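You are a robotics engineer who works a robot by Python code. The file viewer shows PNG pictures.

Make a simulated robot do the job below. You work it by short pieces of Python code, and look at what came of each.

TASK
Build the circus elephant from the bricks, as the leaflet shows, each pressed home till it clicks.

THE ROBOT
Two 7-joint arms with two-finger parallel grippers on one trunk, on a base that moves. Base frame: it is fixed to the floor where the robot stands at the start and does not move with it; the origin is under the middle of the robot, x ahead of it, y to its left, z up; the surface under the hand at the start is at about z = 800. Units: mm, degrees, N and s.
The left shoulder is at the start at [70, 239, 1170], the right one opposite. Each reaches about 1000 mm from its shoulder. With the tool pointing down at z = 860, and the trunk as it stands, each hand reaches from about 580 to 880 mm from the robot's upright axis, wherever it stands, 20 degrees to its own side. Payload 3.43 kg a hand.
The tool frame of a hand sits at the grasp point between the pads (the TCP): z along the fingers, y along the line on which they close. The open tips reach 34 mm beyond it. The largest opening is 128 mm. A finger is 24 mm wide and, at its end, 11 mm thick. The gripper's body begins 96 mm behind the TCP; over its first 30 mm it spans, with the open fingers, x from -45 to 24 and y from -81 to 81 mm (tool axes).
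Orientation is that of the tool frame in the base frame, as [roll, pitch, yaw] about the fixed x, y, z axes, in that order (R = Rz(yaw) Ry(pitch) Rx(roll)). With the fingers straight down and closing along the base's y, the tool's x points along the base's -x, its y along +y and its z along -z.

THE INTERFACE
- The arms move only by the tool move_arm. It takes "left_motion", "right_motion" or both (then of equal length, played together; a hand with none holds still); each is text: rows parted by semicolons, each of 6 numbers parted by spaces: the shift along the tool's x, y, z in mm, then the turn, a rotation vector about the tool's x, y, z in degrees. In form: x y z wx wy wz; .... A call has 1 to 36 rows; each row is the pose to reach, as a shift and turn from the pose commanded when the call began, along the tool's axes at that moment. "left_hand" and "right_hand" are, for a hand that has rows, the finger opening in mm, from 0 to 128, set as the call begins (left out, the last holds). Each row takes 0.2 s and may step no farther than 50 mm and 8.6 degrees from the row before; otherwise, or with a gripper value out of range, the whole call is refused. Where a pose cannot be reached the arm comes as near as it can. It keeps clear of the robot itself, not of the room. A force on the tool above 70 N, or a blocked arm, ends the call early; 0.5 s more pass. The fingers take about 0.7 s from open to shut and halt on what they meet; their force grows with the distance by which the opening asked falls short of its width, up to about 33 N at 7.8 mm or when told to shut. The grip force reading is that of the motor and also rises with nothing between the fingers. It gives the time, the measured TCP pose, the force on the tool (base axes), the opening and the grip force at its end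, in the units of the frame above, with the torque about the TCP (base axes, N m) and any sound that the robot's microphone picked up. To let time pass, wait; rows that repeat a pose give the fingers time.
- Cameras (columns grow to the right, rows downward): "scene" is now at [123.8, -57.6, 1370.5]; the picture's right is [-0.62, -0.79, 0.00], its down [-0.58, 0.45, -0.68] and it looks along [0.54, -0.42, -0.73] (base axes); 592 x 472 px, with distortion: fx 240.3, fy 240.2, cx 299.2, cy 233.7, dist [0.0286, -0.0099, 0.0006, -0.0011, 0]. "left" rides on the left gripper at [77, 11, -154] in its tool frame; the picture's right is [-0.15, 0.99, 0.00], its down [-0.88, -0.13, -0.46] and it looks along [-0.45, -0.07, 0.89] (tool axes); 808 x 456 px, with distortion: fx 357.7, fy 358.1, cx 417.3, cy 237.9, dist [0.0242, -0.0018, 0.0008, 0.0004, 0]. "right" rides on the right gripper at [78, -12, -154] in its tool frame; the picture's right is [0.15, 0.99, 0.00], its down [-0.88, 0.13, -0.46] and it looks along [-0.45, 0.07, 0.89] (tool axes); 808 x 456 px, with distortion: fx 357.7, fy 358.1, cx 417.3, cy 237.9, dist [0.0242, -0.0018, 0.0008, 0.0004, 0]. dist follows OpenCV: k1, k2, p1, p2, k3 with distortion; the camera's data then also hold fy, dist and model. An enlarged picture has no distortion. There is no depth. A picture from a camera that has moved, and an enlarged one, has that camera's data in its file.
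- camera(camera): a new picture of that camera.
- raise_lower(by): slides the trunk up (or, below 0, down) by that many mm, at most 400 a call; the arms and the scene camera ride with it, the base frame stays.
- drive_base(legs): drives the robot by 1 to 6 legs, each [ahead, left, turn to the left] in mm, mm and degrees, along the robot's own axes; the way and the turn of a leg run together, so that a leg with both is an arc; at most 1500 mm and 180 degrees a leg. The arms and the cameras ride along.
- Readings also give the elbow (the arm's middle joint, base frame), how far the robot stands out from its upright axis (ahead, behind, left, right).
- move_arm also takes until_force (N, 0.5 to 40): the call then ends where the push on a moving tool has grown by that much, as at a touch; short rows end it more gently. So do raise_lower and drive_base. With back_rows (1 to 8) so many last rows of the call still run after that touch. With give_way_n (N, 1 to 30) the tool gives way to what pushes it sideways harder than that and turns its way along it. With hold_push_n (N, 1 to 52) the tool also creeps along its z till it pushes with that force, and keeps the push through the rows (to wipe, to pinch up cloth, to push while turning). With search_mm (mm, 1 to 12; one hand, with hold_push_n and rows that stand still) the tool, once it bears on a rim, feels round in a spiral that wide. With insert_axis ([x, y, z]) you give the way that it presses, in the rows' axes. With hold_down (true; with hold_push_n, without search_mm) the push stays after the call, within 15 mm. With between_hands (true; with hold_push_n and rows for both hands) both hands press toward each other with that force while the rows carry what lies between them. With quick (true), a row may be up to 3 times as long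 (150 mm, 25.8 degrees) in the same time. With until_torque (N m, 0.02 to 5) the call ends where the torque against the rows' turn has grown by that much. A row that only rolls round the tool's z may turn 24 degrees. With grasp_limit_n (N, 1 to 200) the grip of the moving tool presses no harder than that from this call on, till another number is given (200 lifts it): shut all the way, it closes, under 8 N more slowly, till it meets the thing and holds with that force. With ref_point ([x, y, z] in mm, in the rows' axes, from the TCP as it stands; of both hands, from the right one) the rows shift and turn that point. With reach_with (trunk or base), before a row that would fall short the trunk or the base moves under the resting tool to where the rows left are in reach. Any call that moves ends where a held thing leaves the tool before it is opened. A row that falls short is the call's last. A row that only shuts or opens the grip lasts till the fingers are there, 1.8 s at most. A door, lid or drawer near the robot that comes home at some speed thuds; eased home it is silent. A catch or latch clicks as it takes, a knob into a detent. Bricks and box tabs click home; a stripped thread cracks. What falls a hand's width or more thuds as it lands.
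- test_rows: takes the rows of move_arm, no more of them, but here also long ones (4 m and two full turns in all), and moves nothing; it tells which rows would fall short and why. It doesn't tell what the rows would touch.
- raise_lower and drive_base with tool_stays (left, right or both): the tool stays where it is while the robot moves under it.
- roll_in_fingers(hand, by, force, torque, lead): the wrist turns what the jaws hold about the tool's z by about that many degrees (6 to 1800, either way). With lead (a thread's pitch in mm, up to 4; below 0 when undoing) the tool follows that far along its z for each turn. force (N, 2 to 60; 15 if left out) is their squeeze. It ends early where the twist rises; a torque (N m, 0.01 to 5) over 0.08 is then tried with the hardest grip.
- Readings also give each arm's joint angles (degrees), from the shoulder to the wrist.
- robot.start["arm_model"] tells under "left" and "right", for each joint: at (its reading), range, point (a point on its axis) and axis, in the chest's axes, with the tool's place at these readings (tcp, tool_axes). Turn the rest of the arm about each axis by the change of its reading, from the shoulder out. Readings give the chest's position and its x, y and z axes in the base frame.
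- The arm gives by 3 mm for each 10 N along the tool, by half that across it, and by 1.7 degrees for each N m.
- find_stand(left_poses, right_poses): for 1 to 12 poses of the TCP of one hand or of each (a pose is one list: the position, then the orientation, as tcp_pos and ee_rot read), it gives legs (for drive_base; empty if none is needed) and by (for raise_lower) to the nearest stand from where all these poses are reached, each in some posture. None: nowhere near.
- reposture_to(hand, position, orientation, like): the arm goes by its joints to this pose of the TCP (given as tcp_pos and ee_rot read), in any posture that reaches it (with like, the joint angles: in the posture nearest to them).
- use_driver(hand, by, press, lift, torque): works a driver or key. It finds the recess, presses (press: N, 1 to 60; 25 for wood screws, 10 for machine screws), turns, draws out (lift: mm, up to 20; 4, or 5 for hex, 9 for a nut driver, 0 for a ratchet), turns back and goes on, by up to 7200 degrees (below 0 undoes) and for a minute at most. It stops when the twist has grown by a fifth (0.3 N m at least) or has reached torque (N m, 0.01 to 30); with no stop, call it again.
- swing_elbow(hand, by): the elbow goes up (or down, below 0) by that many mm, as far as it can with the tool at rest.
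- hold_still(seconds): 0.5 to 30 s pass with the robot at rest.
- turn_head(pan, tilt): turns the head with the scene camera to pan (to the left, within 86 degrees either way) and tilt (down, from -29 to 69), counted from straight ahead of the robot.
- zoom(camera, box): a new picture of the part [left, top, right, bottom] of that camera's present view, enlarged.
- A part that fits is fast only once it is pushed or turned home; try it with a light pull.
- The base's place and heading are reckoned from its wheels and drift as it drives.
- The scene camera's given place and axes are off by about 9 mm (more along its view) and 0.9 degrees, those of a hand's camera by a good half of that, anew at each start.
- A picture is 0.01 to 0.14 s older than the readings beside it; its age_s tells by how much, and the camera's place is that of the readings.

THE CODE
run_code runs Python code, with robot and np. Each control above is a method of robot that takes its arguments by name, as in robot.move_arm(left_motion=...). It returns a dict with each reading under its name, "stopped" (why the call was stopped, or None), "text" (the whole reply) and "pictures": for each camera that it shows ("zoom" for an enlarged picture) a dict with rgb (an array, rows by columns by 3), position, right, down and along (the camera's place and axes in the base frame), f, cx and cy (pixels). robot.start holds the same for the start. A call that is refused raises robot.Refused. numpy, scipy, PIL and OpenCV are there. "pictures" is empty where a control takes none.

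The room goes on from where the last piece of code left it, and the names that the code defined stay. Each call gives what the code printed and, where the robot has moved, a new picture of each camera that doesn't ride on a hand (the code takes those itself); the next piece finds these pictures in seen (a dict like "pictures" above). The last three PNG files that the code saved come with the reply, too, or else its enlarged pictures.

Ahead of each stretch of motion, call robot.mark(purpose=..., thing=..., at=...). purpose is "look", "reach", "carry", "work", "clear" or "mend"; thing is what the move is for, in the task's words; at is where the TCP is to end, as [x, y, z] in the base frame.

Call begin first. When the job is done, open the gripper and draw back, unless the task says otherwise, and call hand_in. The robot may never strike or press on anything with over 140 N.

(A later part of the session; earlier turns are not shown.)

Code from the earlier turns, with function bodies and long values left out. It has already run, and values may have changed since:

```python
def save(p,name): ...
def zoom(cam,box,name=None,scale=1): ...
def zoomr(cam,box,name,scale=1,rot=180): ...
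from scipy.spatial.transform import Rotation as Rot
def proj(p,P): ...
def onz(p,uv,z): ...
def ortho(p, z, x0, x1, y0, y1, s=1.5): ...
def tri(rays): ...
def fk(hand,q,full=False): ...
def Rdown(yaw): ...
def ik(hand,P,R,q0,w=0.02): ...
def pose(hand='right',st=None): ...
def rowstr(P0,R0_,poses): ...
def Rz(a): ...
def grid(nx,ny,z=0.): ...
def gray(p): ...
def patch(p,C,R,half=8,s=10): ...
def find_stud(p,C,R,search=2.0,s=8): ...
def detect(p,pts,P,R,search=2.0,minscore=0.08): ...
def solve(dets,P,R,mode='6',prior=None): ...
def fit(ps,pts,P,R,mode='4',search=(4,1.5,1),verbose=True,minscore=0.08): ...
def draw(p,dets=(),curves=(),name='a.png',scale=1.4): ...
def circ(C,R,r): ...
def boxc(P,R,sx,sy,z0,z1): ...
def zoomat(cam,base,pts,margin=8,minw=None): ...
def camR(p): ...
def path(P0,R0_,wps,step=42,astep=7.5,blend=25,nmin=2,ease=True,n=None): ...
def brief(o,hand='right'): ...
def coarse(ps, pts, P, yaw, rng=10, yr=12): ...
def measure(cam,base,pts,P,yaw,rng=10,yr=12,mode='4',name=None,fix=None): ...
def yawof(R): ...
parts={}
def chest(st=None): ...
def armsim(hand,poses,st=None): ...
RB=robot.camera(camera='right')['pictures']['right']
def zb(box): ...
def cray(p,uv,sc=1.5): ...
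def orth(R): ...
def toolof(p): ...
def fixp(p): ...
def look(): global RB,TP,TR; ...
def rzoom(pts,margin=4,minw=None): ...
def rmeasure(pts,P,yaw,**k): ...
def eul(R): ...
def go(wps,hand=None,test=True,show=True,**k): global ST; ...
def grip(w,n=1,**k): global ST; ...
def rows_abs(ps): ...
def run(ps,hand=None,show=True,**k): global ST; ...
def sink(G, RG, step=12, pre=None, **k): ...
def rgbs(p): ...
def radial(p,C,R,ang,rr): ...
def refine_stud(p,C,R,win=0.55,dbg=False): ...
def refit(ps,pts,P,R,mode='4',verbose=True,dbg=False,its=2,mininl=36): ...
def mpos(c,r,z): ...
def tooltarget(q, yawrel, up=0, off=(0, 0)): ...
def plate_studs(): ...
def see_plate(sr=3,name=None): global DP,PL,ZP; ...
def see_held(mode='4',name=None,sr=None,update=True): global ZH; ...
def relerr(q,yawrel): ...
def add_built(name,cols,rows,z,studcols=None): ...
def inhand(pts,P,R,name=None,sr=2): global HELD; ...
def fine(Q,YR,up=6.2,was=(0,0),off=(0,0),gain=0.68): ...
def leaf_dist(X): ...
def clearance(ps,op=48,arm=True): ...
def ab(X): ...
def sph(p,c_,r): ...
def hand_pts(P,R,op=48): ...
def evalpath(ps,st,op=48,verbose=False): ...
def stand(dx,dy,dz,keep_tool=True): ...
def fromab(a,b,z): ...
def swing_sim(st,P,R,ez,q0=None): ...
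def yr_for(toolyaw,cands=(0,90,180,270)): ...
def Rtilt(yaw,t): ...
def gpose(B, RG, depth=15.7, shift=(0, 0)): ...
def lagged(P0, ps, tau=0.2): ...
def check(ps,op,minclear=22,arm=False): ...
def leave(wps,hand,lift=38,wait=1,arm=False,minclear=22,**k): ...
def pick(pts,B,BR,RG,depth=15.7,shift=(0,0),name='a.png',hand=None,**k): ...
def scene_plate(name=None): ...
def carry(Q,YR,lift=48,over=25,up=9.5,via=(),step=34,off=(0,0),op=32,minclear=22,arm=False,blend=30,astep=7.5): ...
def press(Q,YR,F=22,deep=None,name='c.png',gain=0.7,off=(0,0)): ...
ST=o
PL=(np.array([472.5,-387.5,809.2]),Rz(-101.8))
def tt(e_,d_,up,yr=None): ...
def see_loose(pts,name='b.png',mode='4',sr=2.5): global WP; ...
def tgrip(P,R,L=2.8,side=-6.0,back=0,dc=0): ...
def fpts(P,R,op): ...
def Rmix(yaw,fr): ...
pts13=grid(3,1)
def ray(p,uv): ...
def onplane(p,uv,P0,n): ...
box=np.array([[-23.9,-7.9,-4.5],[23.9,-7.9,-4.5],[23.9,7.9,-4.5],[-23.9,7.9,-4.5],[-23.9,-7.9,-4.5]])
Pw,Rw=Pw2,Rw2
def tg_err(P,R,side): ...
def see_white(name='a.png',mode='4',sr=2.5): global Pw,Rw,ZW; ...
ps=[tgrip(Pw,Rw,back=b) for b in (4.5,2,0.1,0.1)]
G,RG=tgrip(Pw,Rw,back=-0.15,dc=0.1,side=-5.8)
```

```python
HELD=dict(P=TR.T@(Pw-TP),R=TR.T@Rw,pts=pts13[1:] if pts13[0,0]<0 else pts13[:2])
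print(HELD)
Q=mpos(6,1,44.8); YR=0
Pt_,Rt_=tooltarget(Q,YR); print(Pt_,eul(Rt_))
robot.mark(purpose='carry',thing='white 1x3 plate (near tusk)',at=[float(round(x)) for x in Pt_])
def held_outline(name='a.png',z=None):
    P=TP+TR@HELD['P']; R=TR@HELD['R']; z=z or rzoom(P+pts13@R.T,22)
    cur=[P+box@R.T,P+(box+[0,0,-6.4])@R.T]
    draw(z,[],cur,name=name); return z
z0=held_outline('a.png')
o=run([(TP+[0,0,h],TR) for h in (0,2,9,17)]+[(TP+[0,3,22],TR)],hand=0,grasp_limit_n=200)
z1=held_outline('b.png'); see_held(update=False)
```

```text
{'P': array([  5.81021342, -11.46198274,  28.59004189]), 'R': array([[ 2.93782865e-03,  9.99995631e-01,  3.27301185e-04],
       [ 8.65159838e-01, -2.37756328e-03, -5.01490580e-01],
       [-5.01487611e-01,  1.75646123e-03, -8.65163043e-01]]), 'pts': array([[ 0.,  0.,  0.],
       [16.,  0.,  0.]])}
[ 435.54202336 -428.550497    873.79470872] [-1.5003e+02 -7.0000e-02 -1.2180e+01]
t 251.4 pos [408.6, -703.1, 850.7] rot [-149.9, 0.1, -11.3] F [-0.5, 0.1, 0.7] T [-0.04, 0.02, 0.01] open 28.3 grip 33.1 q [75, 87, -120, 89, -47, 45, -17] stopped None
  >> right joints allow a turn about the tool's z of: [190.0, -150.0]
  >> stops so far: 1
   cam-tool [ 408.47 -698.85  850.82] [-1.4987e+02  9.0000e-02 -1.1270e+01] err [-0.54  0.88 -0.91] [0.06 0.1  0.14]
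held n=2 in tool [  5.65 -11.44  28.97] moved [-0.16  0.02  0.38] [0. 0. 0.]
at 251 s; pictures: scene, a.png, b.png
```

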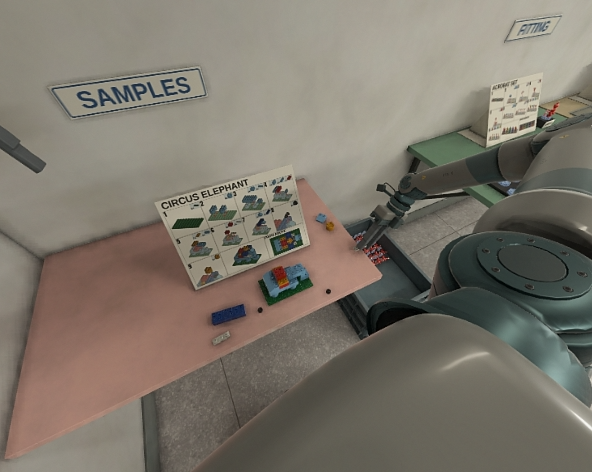

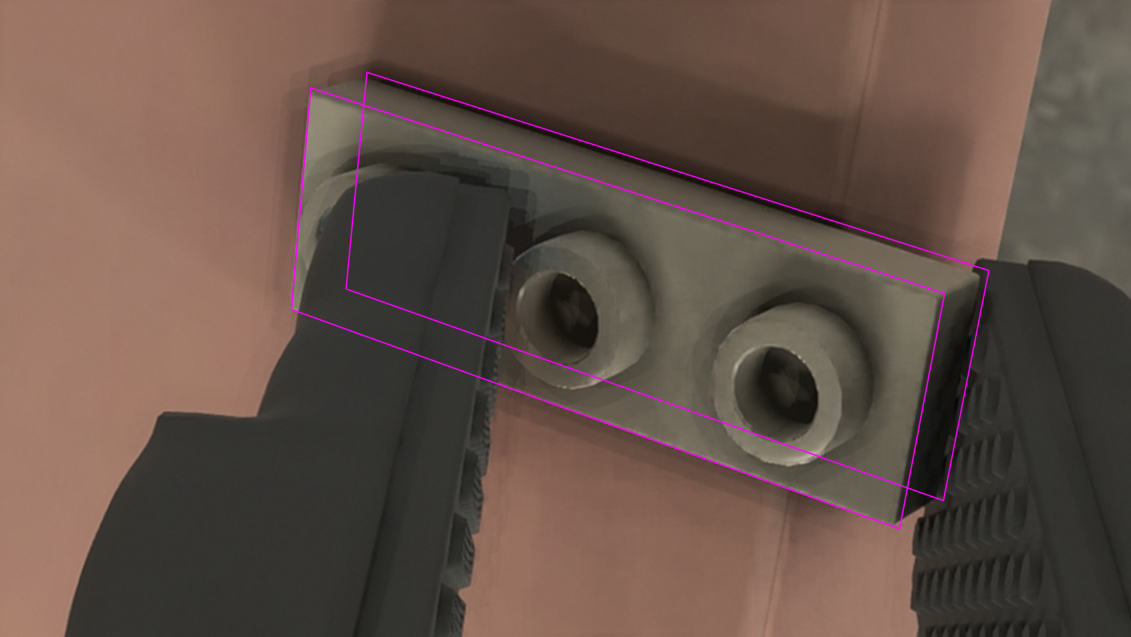

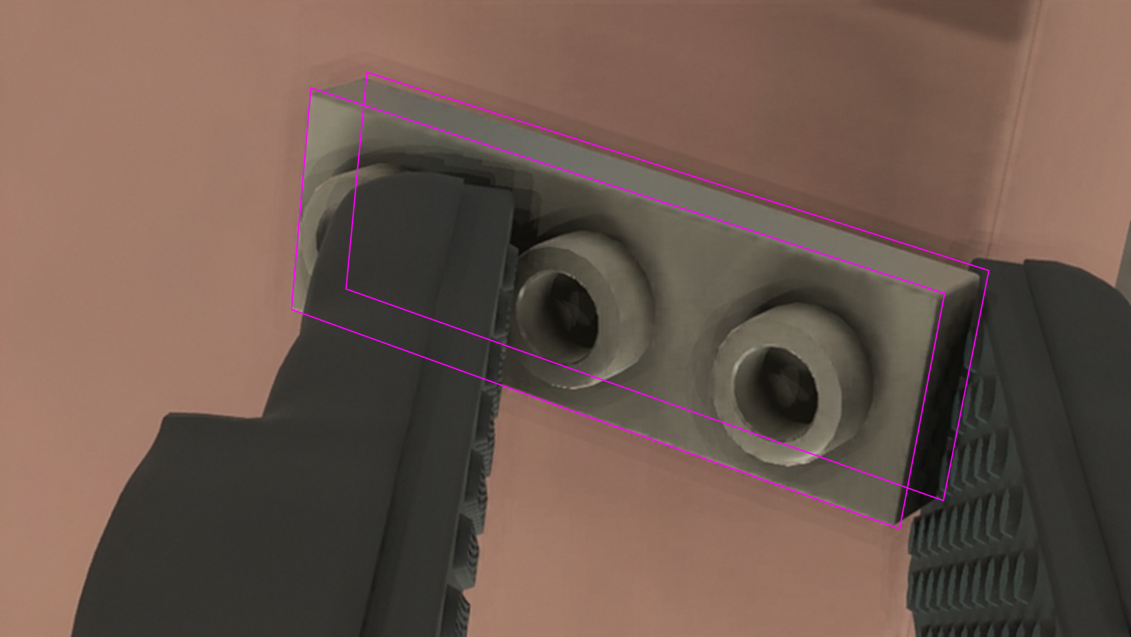

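```python
wps=[tooltarget(Q,YR,up=22,off=(150,-12)),tooltarget(Q,YR,up=26,off=(22,-14)),tooltarget(Q,YR,up=9.5,off=(4.5,-5))]
ps=path(TP,TR,wps,step=32,blend=30)
check(ps,30,22,arm=True)
o=run(ps)
see_plate(sr=5,name='a.png'); held_outline('b.png'); see_held(update=False); relerr(Q,YR); save(RB,'c.png'); print(PL[0],eul(PL[1]),len(DP))
```

```text
rows 11 leaflet clearance 144 forearm 223 wall 375
t 254.2 pos [429.0, -436.5, 881.0] rot [-150.4, -0.2, -12.5] F [0.1, -0.5, -0.5] T [0.01, 0.0, -0.02] open 28.3 grip 32.8 q [79, 74, -122, 124, -104, 30, 61] stopped None
  >> right joints allow a turn about the tool's z of: [110.0, -240.0]
  >> stops so far: 1
   cam-tool [ 430.38 -432.31  882.08] [-150.29   -0.3   -12.43] err [ 0.67 -0.42 -1.22] [-0.3  -0.18 -0.25]
refit n=36 rms=0.17px [ 477.11 -382.75  810.8 ] [-1.7000e-01 -1.0000e-02 -1.0184e+02]
held n=2 in tool [  5.6  -11.44  29.09] moved [-0.21  0.02  0.5 ] [ 0.   -0.01 -0.02]
brick vs seat [10.04 -5.57  7.27] deg [ 0.46 -0.38 -0.43]
[ 477.11422719 -382.74872572  810.80172585] [-1.7000e-01 -1.0000e-02 -1.0184e+02] 36
at 254 s; pictures: scene, a.png, b.png, c.png
```

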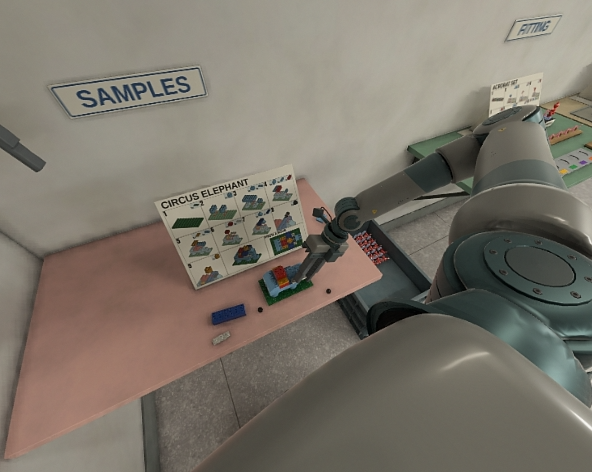

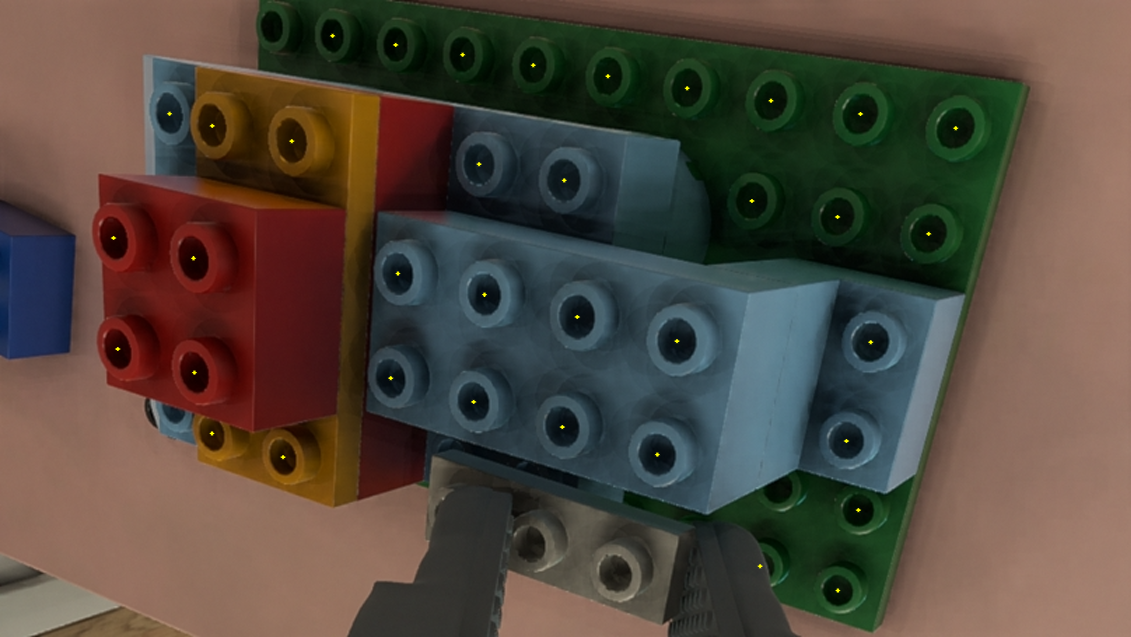

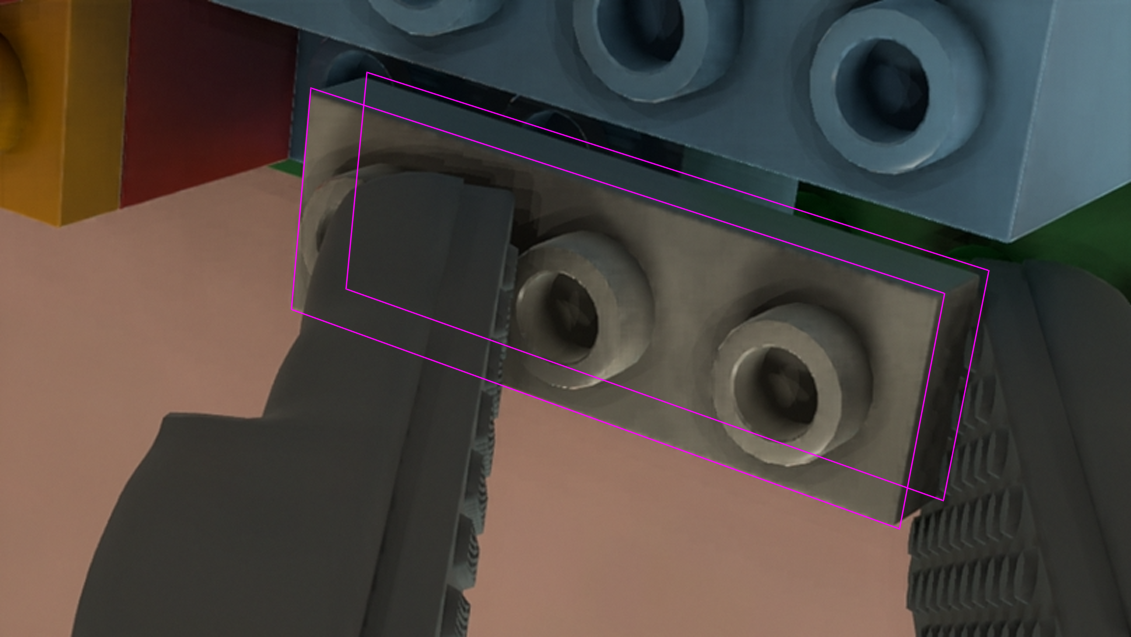

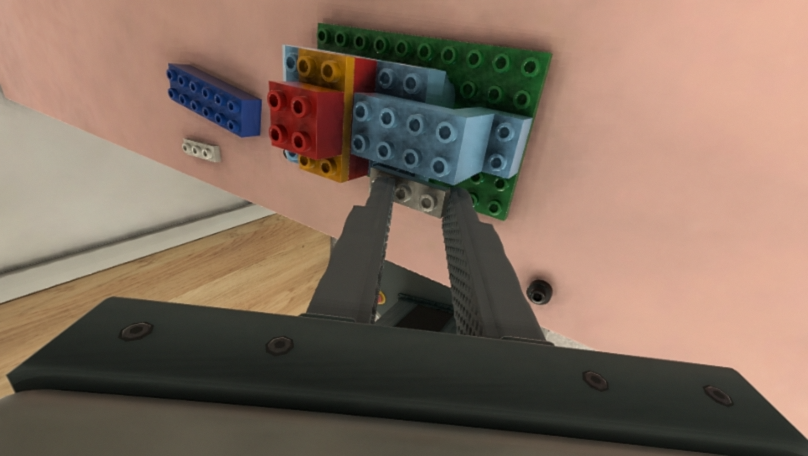

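```python
HELD['P']=np.array([5.72,-11.45,28.8])
def slide_to(Q,YR,up,off,n=3,rg=0.7):
    Pq_,Rq_=tooltarget(Q,YR)
    Rm=Rot.from_rotvec(Rot.from_matrix(Rq_@TR.T).as_rotvec()*rg).as_matrix()@TR
    Pt_=PL[0]+PL[1]@(Q+[off[0],off[1],up])-Rm@HELD['P']
    fr={2:(0.7,1),3:(0.45,0.85,1),4:(0.3,0.65,0.9,1)}[n]
    return run([(TP+(Pt_-TP)*f,Rm) for f in fr])
slide_to(Q,YR,7.0,(1.3,-1.0))
see_plate(name='a.png'); held_outline('b.png'); relerr(Q,YR)
```

```text
t 255.3 pos [437.4, -428.1, 882.0] rot [-149.9, 0.2, -11.9] F [0.0, -0.6, 0.5] T [-0.02, -0.02, -0.01] open 28.3 grip 32.5 q [79, 72, -121, 124, -103, 31, 60] stopped None
  >> right joints allow a turn about the tool's z of: [110.0, -240.0]
  >> stops so far: 1
   cam-tool [ 437.53 -425.04  880.85] [-1.5017e+02  1.5000e-01 -1.2000e+01] err [ 0.61 -0.07 -1.06] [-0.11  0.16  0.14]
refit n=37 rms=0.16px [ 476.77 -383.91  809.56] [  -0.13   -0.16 -101.91]
brick vs seat [ 0.24 -0.33  7.07] deg [-0.04 -0.11  0.08]
at 255 s; pictures: scene, a.png, b.png
```

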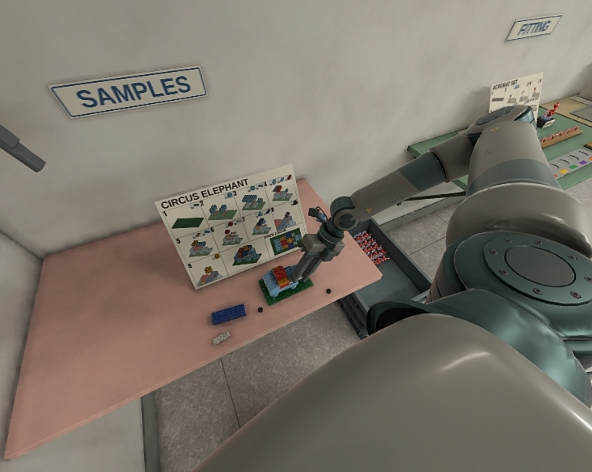

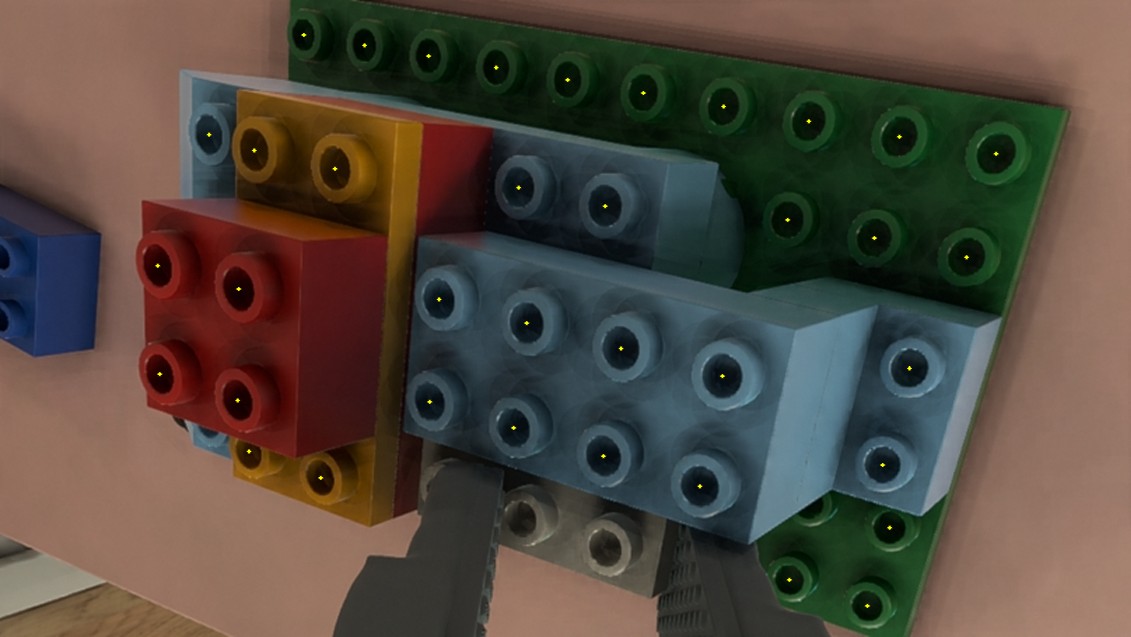

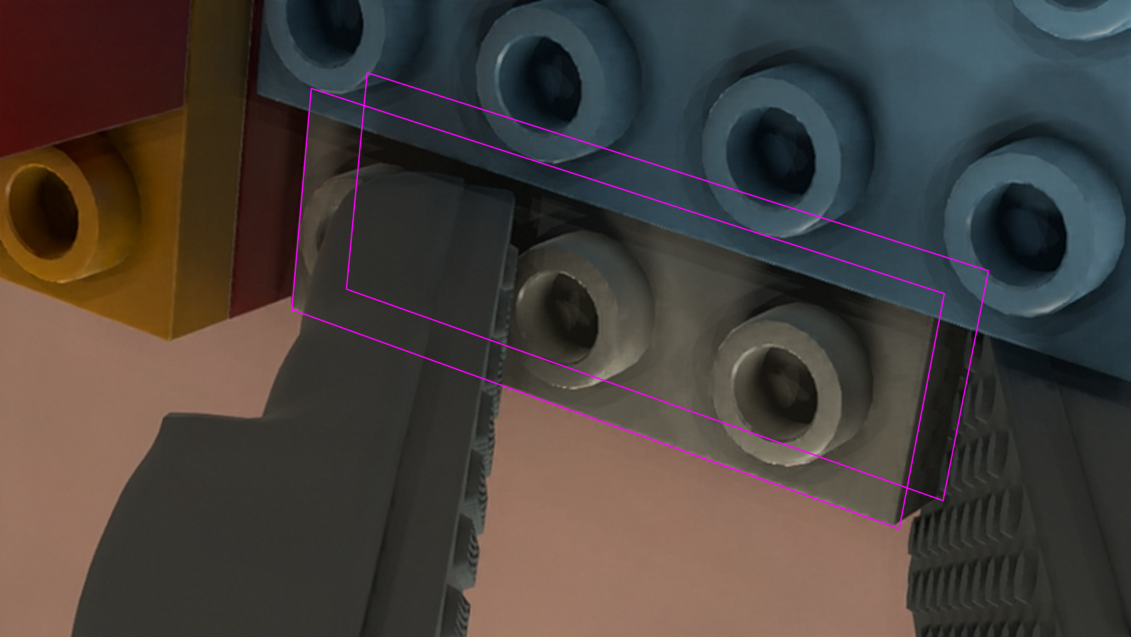

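```python
robot.mark(purpose='work',thing='white 1x3 plate (near tusk): press home',at=[float(round(x)) for x in tooltarget(Q,YR)[0]])
def tpress(F=17,off=(0.1,-0.1),deep=9):
    e,w=relerr(Q,YR); Rm=TR.copy()
    ups=[min(e[2]-0.8,5.6)]+list(np.arange(3.5,-deep,-2.0))
    ps=[(PL[0]+PL[1]@(Q+[off[0]-0.15*max(0,1.5-up),off[1],up])-Rm@HELD['P'],Rm) for up in ups]
    o=run(ps,until_force=F)
    see_plate(name='a.png'); held_outline('b.png'); relerr(Q,YR)
    return 'click' in o['text']
print(tpress())
```

```text
brick vs seat [ 0.24 -0.33  7.07] deg [-0.04 -0.11  0.08]
t 257.7 pos [439.3, -427.0, 873.5] rot [-149.6, 0.2, -11.8] F [-0.8, 0.3, 0.1] T [0.1, -0.01, 0.04] open 28.2 grip 32.3 q [78, 72, -121, 122, -102, 30, 59] stopped stopped in row 8 (right hand): the force on the tool changed by as much as was asked; the commanded pose now lies on the row's line, as far along as the tool got
  >> right joints allow a turn about the tool's z of: [110.0, -240.0]
  >> heard: click
  >> stops so far: 1
  >> stopped in row 8 (right hand): the force on the tool changed by as much as was asked; the commanded pose now lies on the row's line, as far along as the tool got
   cam-tool [ 439.92 -424.    874.74] [-1.4957e+02  1.3000e-01 -1.1760e+01] err [ 1.88 -0.49  9.47] [ 0.57 -0.14  0.24]
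refit n=36 rms=0.18px [ 478.65 -382.5   810.83] [-1.4000e-01 -1.0000e-02 -1.0156e+02]
brick vs seat [-0.01  0.03  0.  ] deg [-0.01  0.34 -0.02]
True
at 258 s; pictures: scene, a.png, b.png
```

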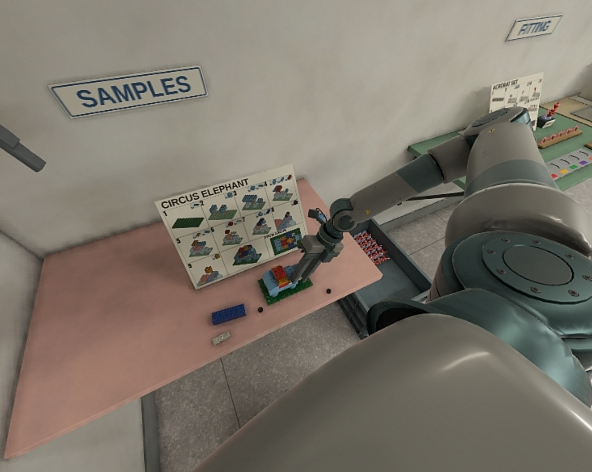

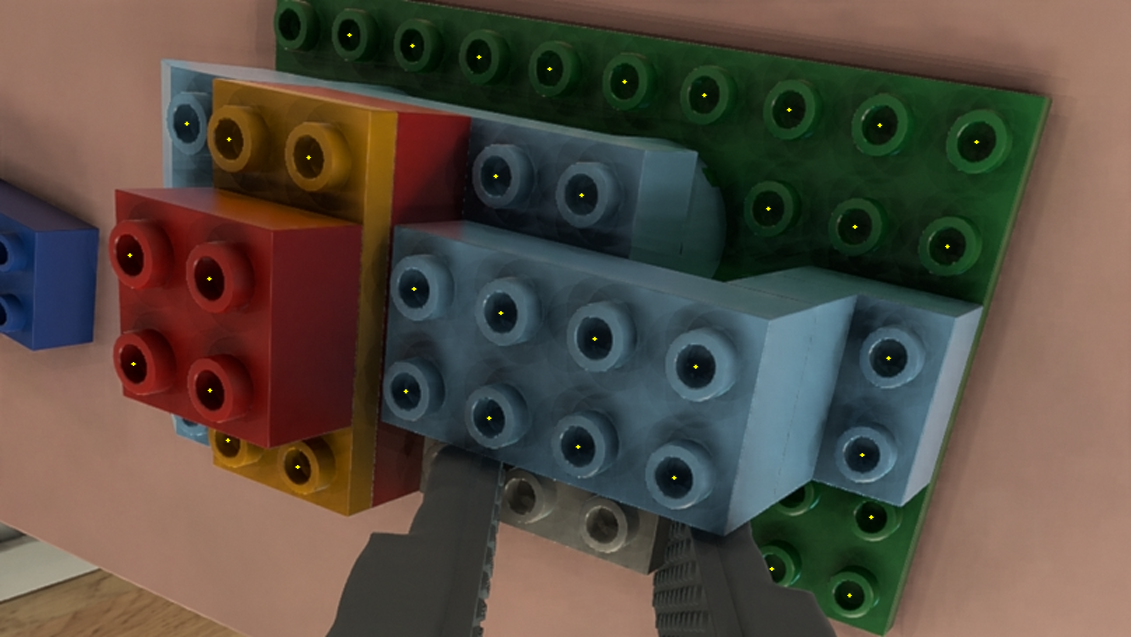

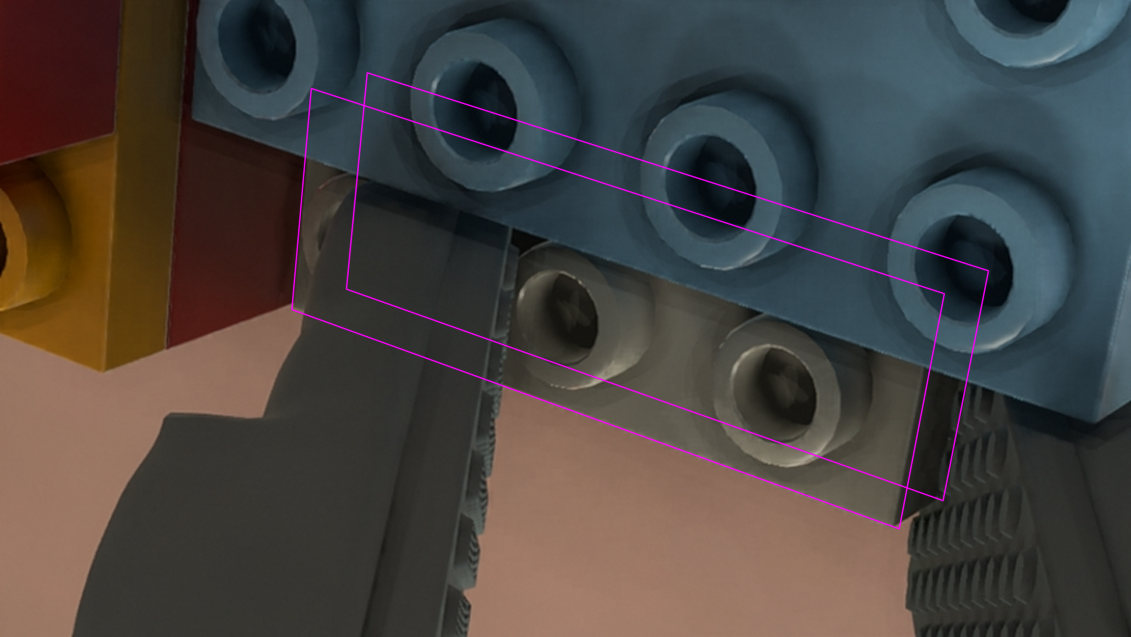

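```python
add_built('tusk near',[5,6,7],[1],44.8)
P1=np.array([448,-141,809.5]); Y1=-98
try:
    P1m,R1m,d,z=rmeasure(pts13,P1,Y1,rng=12,yr=8,mode='3',name='a.png'); print(P1m)
    if len(d)==3: P1=P1m; Y1=eul(R1m)[2]
except Exception as e: print(e)
RG1=Rdown(Y1+90); G1=gpose(P1,RG1,depth=8.9); print(G1,eul(RG1))
tv=TR[:,2]
ps=[(TP-tv*0.3,TR.copy())]*2+[(TP-tv*h,TR) for h in (4,14,28)]
P0=TP-tv*28
Rmid=Rot.from_rotvec(Rot.from_matrix(RG1@TR.T).as_rotvec()*0.25).as_matrix()@TR
ps+=path(P0,TR,[(P0+[-14,0,52],Rmid),(G1+[-12,-130,105],RG1),(G1+[0,0,50],RG1),(G1+[0,0,26],RG1)],step=38,blend=35)
check(ps,38,22,arm=True)
for P,R in ps: print(np.round(PL[1].T@(P+R[:,2]*34-PL[0])),end=' ')
```

```text
fit n=3 rms=0.21px rad=2.91 [ 448.45 -135.12  809.5 ] [  0.     0.   -98.18]
[ 448.45268556 -135.12194036  809.5       ]
[ 448.45268556 -135.12194036  834.6       ] [180.     0.    -8.18]
rows 17 leaflet clearance 132 forearm 209 wall 394
[ 31. -30.  35.] [ 31. -30.  35.] [ 33. -30.  38.] [ 38. -30.  47.] [ 45. -30.  59.] [ 48. -35.  78.] [ 38. -45. 104.] [  6. -50. 104.] [-26. -54. 101.] [-58. -59.  98.] [-90. -63.  95.] [-122.  -67.   87.] [-155.  -70.   74.] [-187.  -74.   61.] [-219.  -77.   46.] [-236.  -79.   28.] [-236.  -79.   16.]
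at 258 s; pictures: scene, a.png
```

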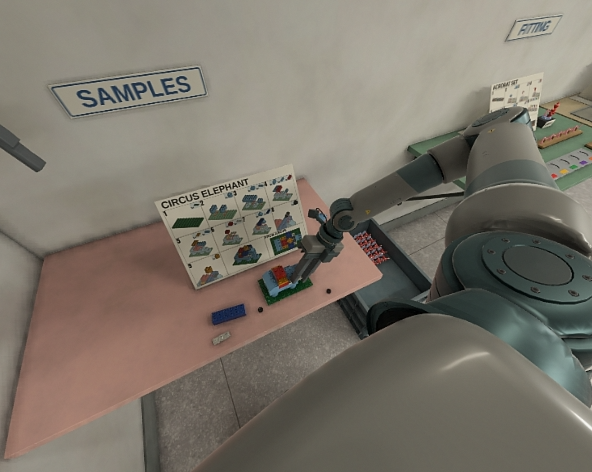

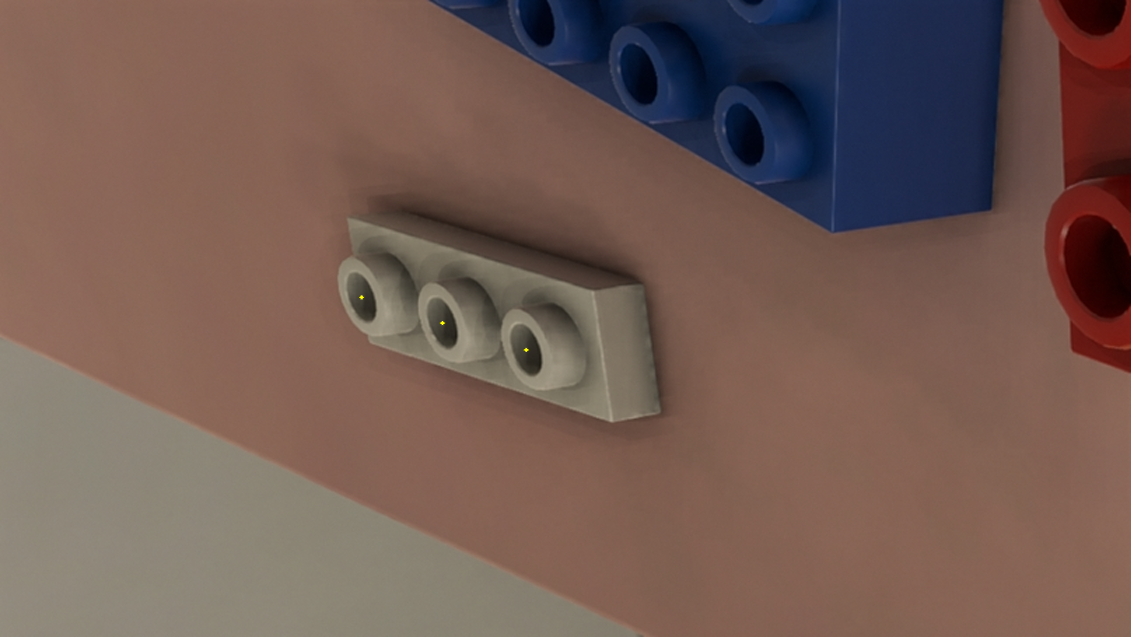

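```python
robot.mark(purpose='reach',thing='second white 1x3 plate (far tusk)',at=[float(round(x)) for x in G1])
o=run(ps,hand=38)
P1,R1,d,z=rmeasure(pts13,P1,Y1,rng=8,yr=8,name='a.png'); P1,R1,d=refit(z,pts13,P1,R1,'4')
save(RB,'b.png')
sc=robot.zoom(camera='scene',box=[235,245,335,325])['pictures']['zoom']; save(sc,'c.png')
```

```text
t 262.7 pos [446.7, -138.6, 854.5] rot [179.8, 0.1, -8.2] F [0.4, 0.3, 0.4] T [0.0, 0.01, -0.05] open 38.3 grip 0.1 q [76, 14, -113, 114, -115, 73, 115] stopped None
  >> right joints allow a turn about the tool's z of: [90.0, -300.0]
  >> stops so far: 1
   cam-tool [ 446.93 -135.62  854.23] [ 1.7969e+02  6.0000e-02 -8.3100e+00] err [-1.52 -0.49 -6.37] [-0.3   0.1  -0.13]
fit n=3 rms=0.18px rad=2.97 [ 449.12 -138.54  809.18] [  0.     0.   -98.16]
refit n=3 rms=0.01px [ 449.15 -138.5   809.03] [  0.     0.   -98.23]
at 263 s; pictures: scene, a.png, b.png, c.png
```

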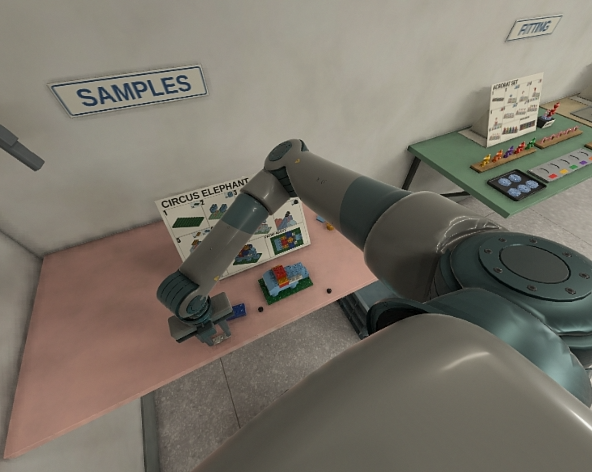

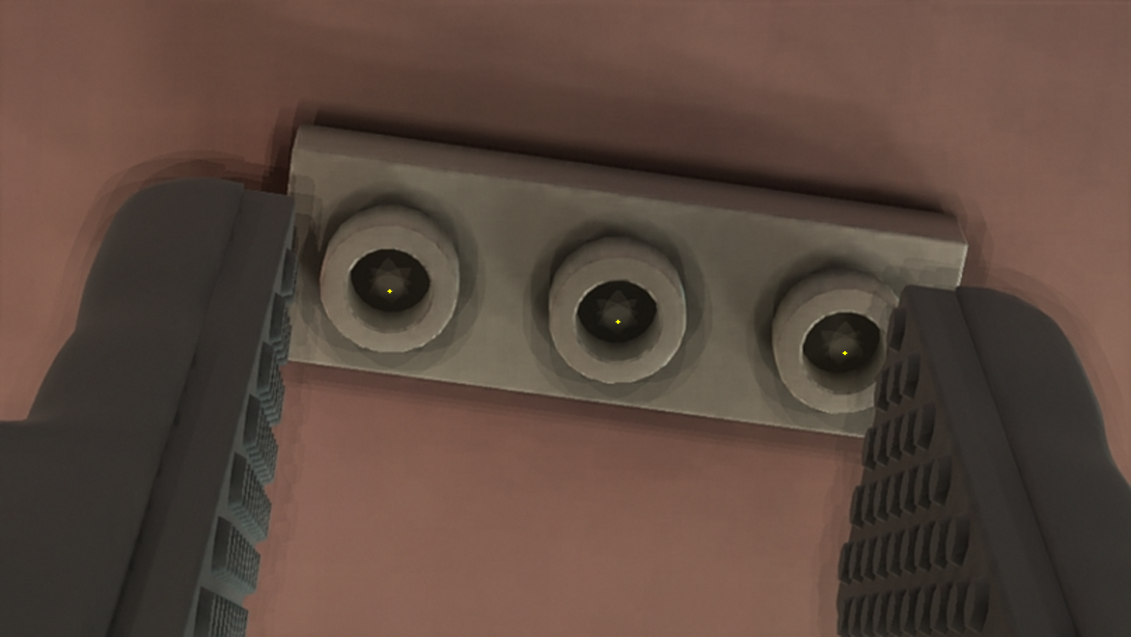

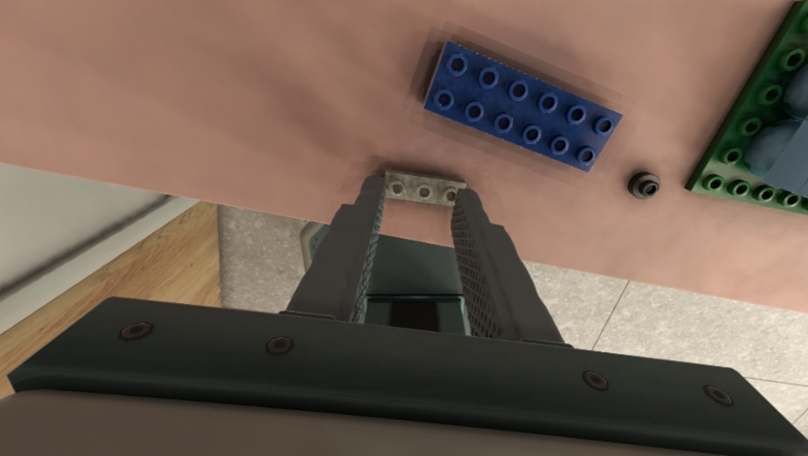

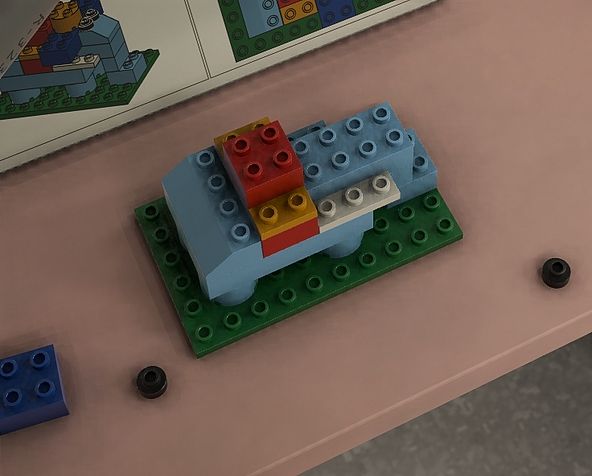

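```python
Pd,Rd,d,z=rmeasure(grid(6,2),parts['dark'][0],parts['dark'][1],rng=8,yr=8); parts['dark']=(Pd,eul(Rd)[2])
RG1=Rdown(eul(R1)[2]+90)
G1=gpose(P1,RG1,depth=8.6)
sink(G1,RG1,hand=60,pre=2)
print(ST['right_wrist_force'])
P1,R1,d=fit(rzoom(P1+pts13@R1.T,18),pts13,P1,R1,'4',search=(3,1)); print('in tool',TR.T@(P1-TP))
```

```text
fit n=12 rms=0.11px rad=2.95 [ 494.86 -187.61  822.04] [   0.     0.  -110.2]
t 264.1 pos [449.6, -141.5, 837.0] rot [179.6, 0.2, -8.4] F [0.5, 0.1, 0.5] T [0.02, -0.02, 0.03] open 60.3 grip 0.0 q [75, 15, -114, 112, -116, 71, 114] stopped None
  >> right joints allow a turn about the tool's z of: [90.0, -300.0]
  >> stops so far: 1
   cam-tool [ 450.01 -139.71  836.25] [179.59   0.2   -8.33] err [ 0.87 -1.21  1.82] [-0.38  0.26 -0.1 ]
[0.5, 0.1, 0.5]
fit n=3 rms=0.15px rad=3.01 [ 448.37 -138.78  808.78] [  0.     0.   -98.24]
in tool [-1.66118459 -0.87742471 27.46605396]
at 264 s; pictures: scene, 785_zoom.png, 788_zoom.png
```

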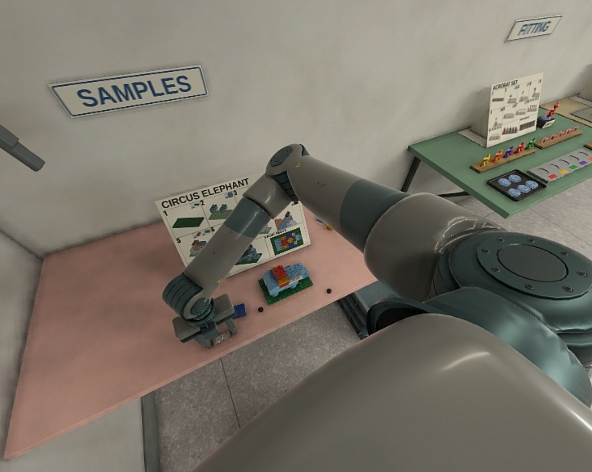

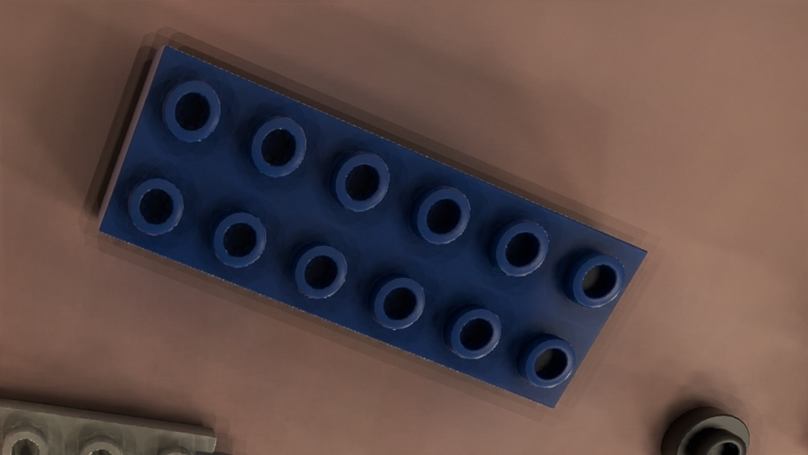

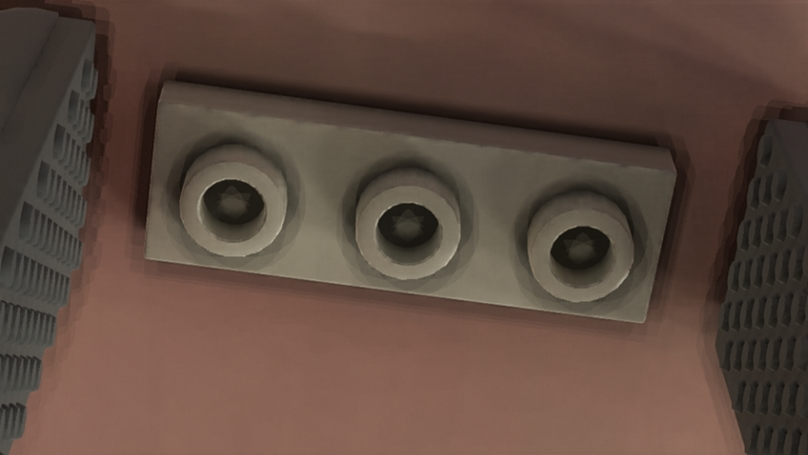

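```python
o=run([(TP+[0,0,-2.2]+TR@[0,-0.5,0],TR.copy())]*2)
o=grip(0)
inhand(pts13,P1,R1,'a.png',sr=3)
```

```text
t 264.7 pos [449.8, -141.3, 833.1] rot [179.7, 0.1, -8.4] F [-1.0, -0.3, 2.0] T [0.05, 0.01, 0.03] open 60.2 grip 0.0 q [74, 14, -115, 112, -116, 71, 114] stopped None
  >> right joints allow a turn about the tool's z of: [90.0, -300.0]
  >> stops so far: 1
   cam-tool [ 449.31 -138.53  833.8 ] [ 1.796e+02  9.000e-02 -8.390e+00] err [-0.77  0.68 -0.25] [-0.   -0.11 -0.06]
t 265.7 pos [449.7, -141.0, 833.3] rot [179.7, 0.2, -8.4] F [0.3, 0.1, 0.0] T [0.0, 0.01, -0.04] open 47.0 grip 32.4 q [74, 15, -114, 112, -116, 71, 114] stopped None
  >> right joints allow a turn about the tool's z of: [90.0, -300.0]
  >> stops so far: 1
held n=3 [-1.07 -0.31 24.63] [-179.85   -0.32   89.93]
at 266 s; pictures: scene, a.png
```

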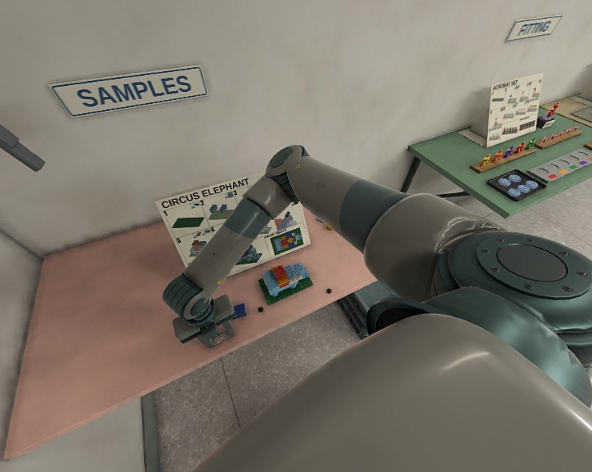

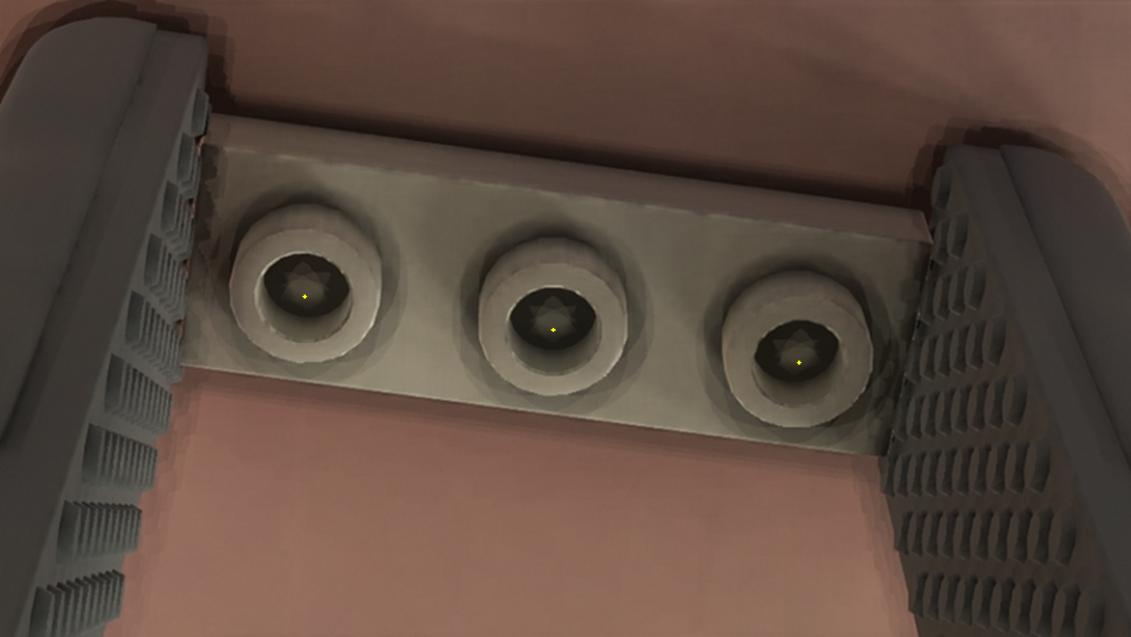

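```python
Pw=np.array([419.8,-681.5,809.5]); Rw=Rz(-101.3)
Rg=Rdown(eul(Rw@HELD['R'].T)[2]); Gp=Pw-Rg@HELD['P']; print(Gp,eul(Rg))
robot.mark(purpose='carry',thing='second white 1x3 plate, to the table edge for the tilted grip',at=[float(round(x)) for x in Gp])
ps=[(TP+[0,0,h],TR) for h in (6,20)]+path(TP+[0,0,20],TR,[(TP+[-10,-15,48],TR),(np.array([392,-390,890.]),Rg),(Gp+[0,25,42],Rg),(Gp+[0,0,14],Rg)],step=42,blend=40)
check(ps,47,22,arm=True)
o=run(ps)
see_held(sr=1.5,name='a.png'); save(RB,'b.png'); print(TP+TR@HELD['P'])
```

```text
[ 420.78684785 -682.01063999  834.12657459] [180.     0.   -11.37]
rows 18 leaflet clearance 133 forearm 222 wall 361
t 270.7 pos [423.4, -683.3, 847.4] rot [-180.0, -0.2, -11.1] F [0.3, -0.1, 0.3] T [0.03, 0.04, 0.01] open 47.0 grip 33.0 q [81, 83, -121, 108, -106, 53, 43] stopped None
  >> right joints allow a turn about the tool's z of: [130.0, -210.0]
  >> stops so far: 1
   cam-tool [ 424.83 -682.11  846.22] [179.95  -0.29 -11.16] err [ 4.04 -0.1  -1.91] [-0.1  -0.27  0.21]
held n=3 in tool [-1.1  -0.31 24.7 ] moved [-0.03 -0.01  0.07] [-0.   -0.    0.03]
[ 423.9239782  -681.63456217  821.51713531]
at 271 s; pictures: scene, a.png, b.png
```

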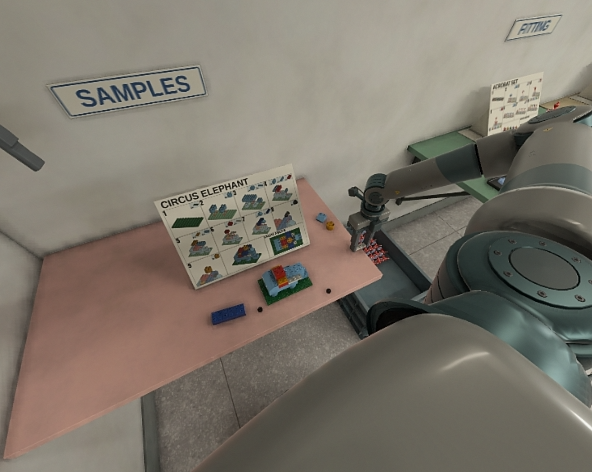

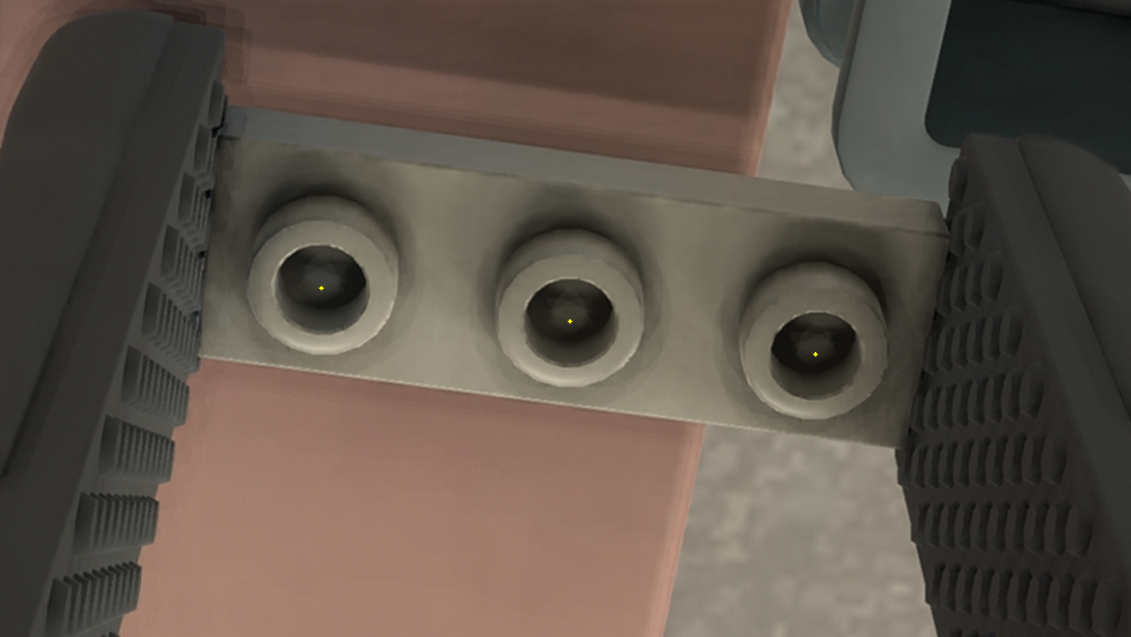

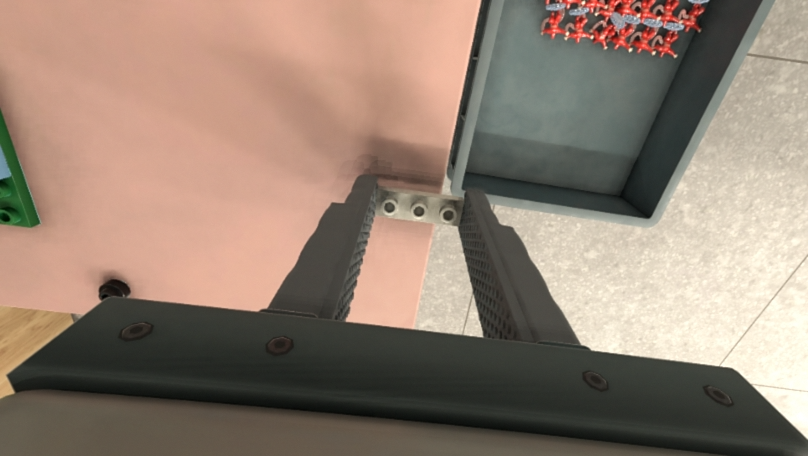

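```python
Pn=TP+TR@HELD['P']; Rn=TR@HELD['R']
us=[]
for uv in [(792,0),(759,178),(705,424),(666,630)]:
    W=onplane(ZH,np.array(uv)/1.4,np.array([0,0,797.5]),np.array([0,0,1.])); q=Rn.T@(W-Pn); us.append(q[0]); print(np.round(q,1))
du=np.mean(us)-13.0; print('shift',du)
Pw=Pn+Rn[:,0]*du; Pw[2]=809.5
Rg=Rdown(eul(TR)[2]); Gp=Pw-Rg@HELD['P']
if abs(du)<4:
    o=run([(Gp+[0,0,h],Rg) for h in (9,6,3,0.8,-0.8,-2.3)],until_force=3)
    see_held(sr=1.5,name='a.png'); print(TP+TR@HELD['P'])
```

```text
[ 13.4  15.9 -24.1]
[ 13.4   2.7 -24. ]
[ 12.9 -16.8 -23.8]
[ 12.8 -34.3 -23.7]
shift 0.13333892006706805
t 272.2 pos [421.1, -683.7, 835.2] rot [-180.0, -0.2, -11.1] F [-0.2, -0.4, 2.6] T [-0.05, 0.05, 0.04] open 47.0 grip 32.7 q [80, 82, -122, 107, -107, 51, 43] stopped None
  >> right joints allow a turn about the tool's z of: [130.0, -210.0]
  >> stops so far: 1
   cam-tool [ 422.21 -680.52  834.09] [-179.95   -0.3   -11.18] err [-2.71  1.77  2.19] [-0.   -0.3  -0.02]
held n=3 in tool [-1.1  -0.32 24.68] moved [ 0.01 -0.   -0.01] [ 0.   -0.   -0.01]
[ 421.32241982 -679.9992213   809.40326338]
at 272 s; pictures: scene, a.png
```

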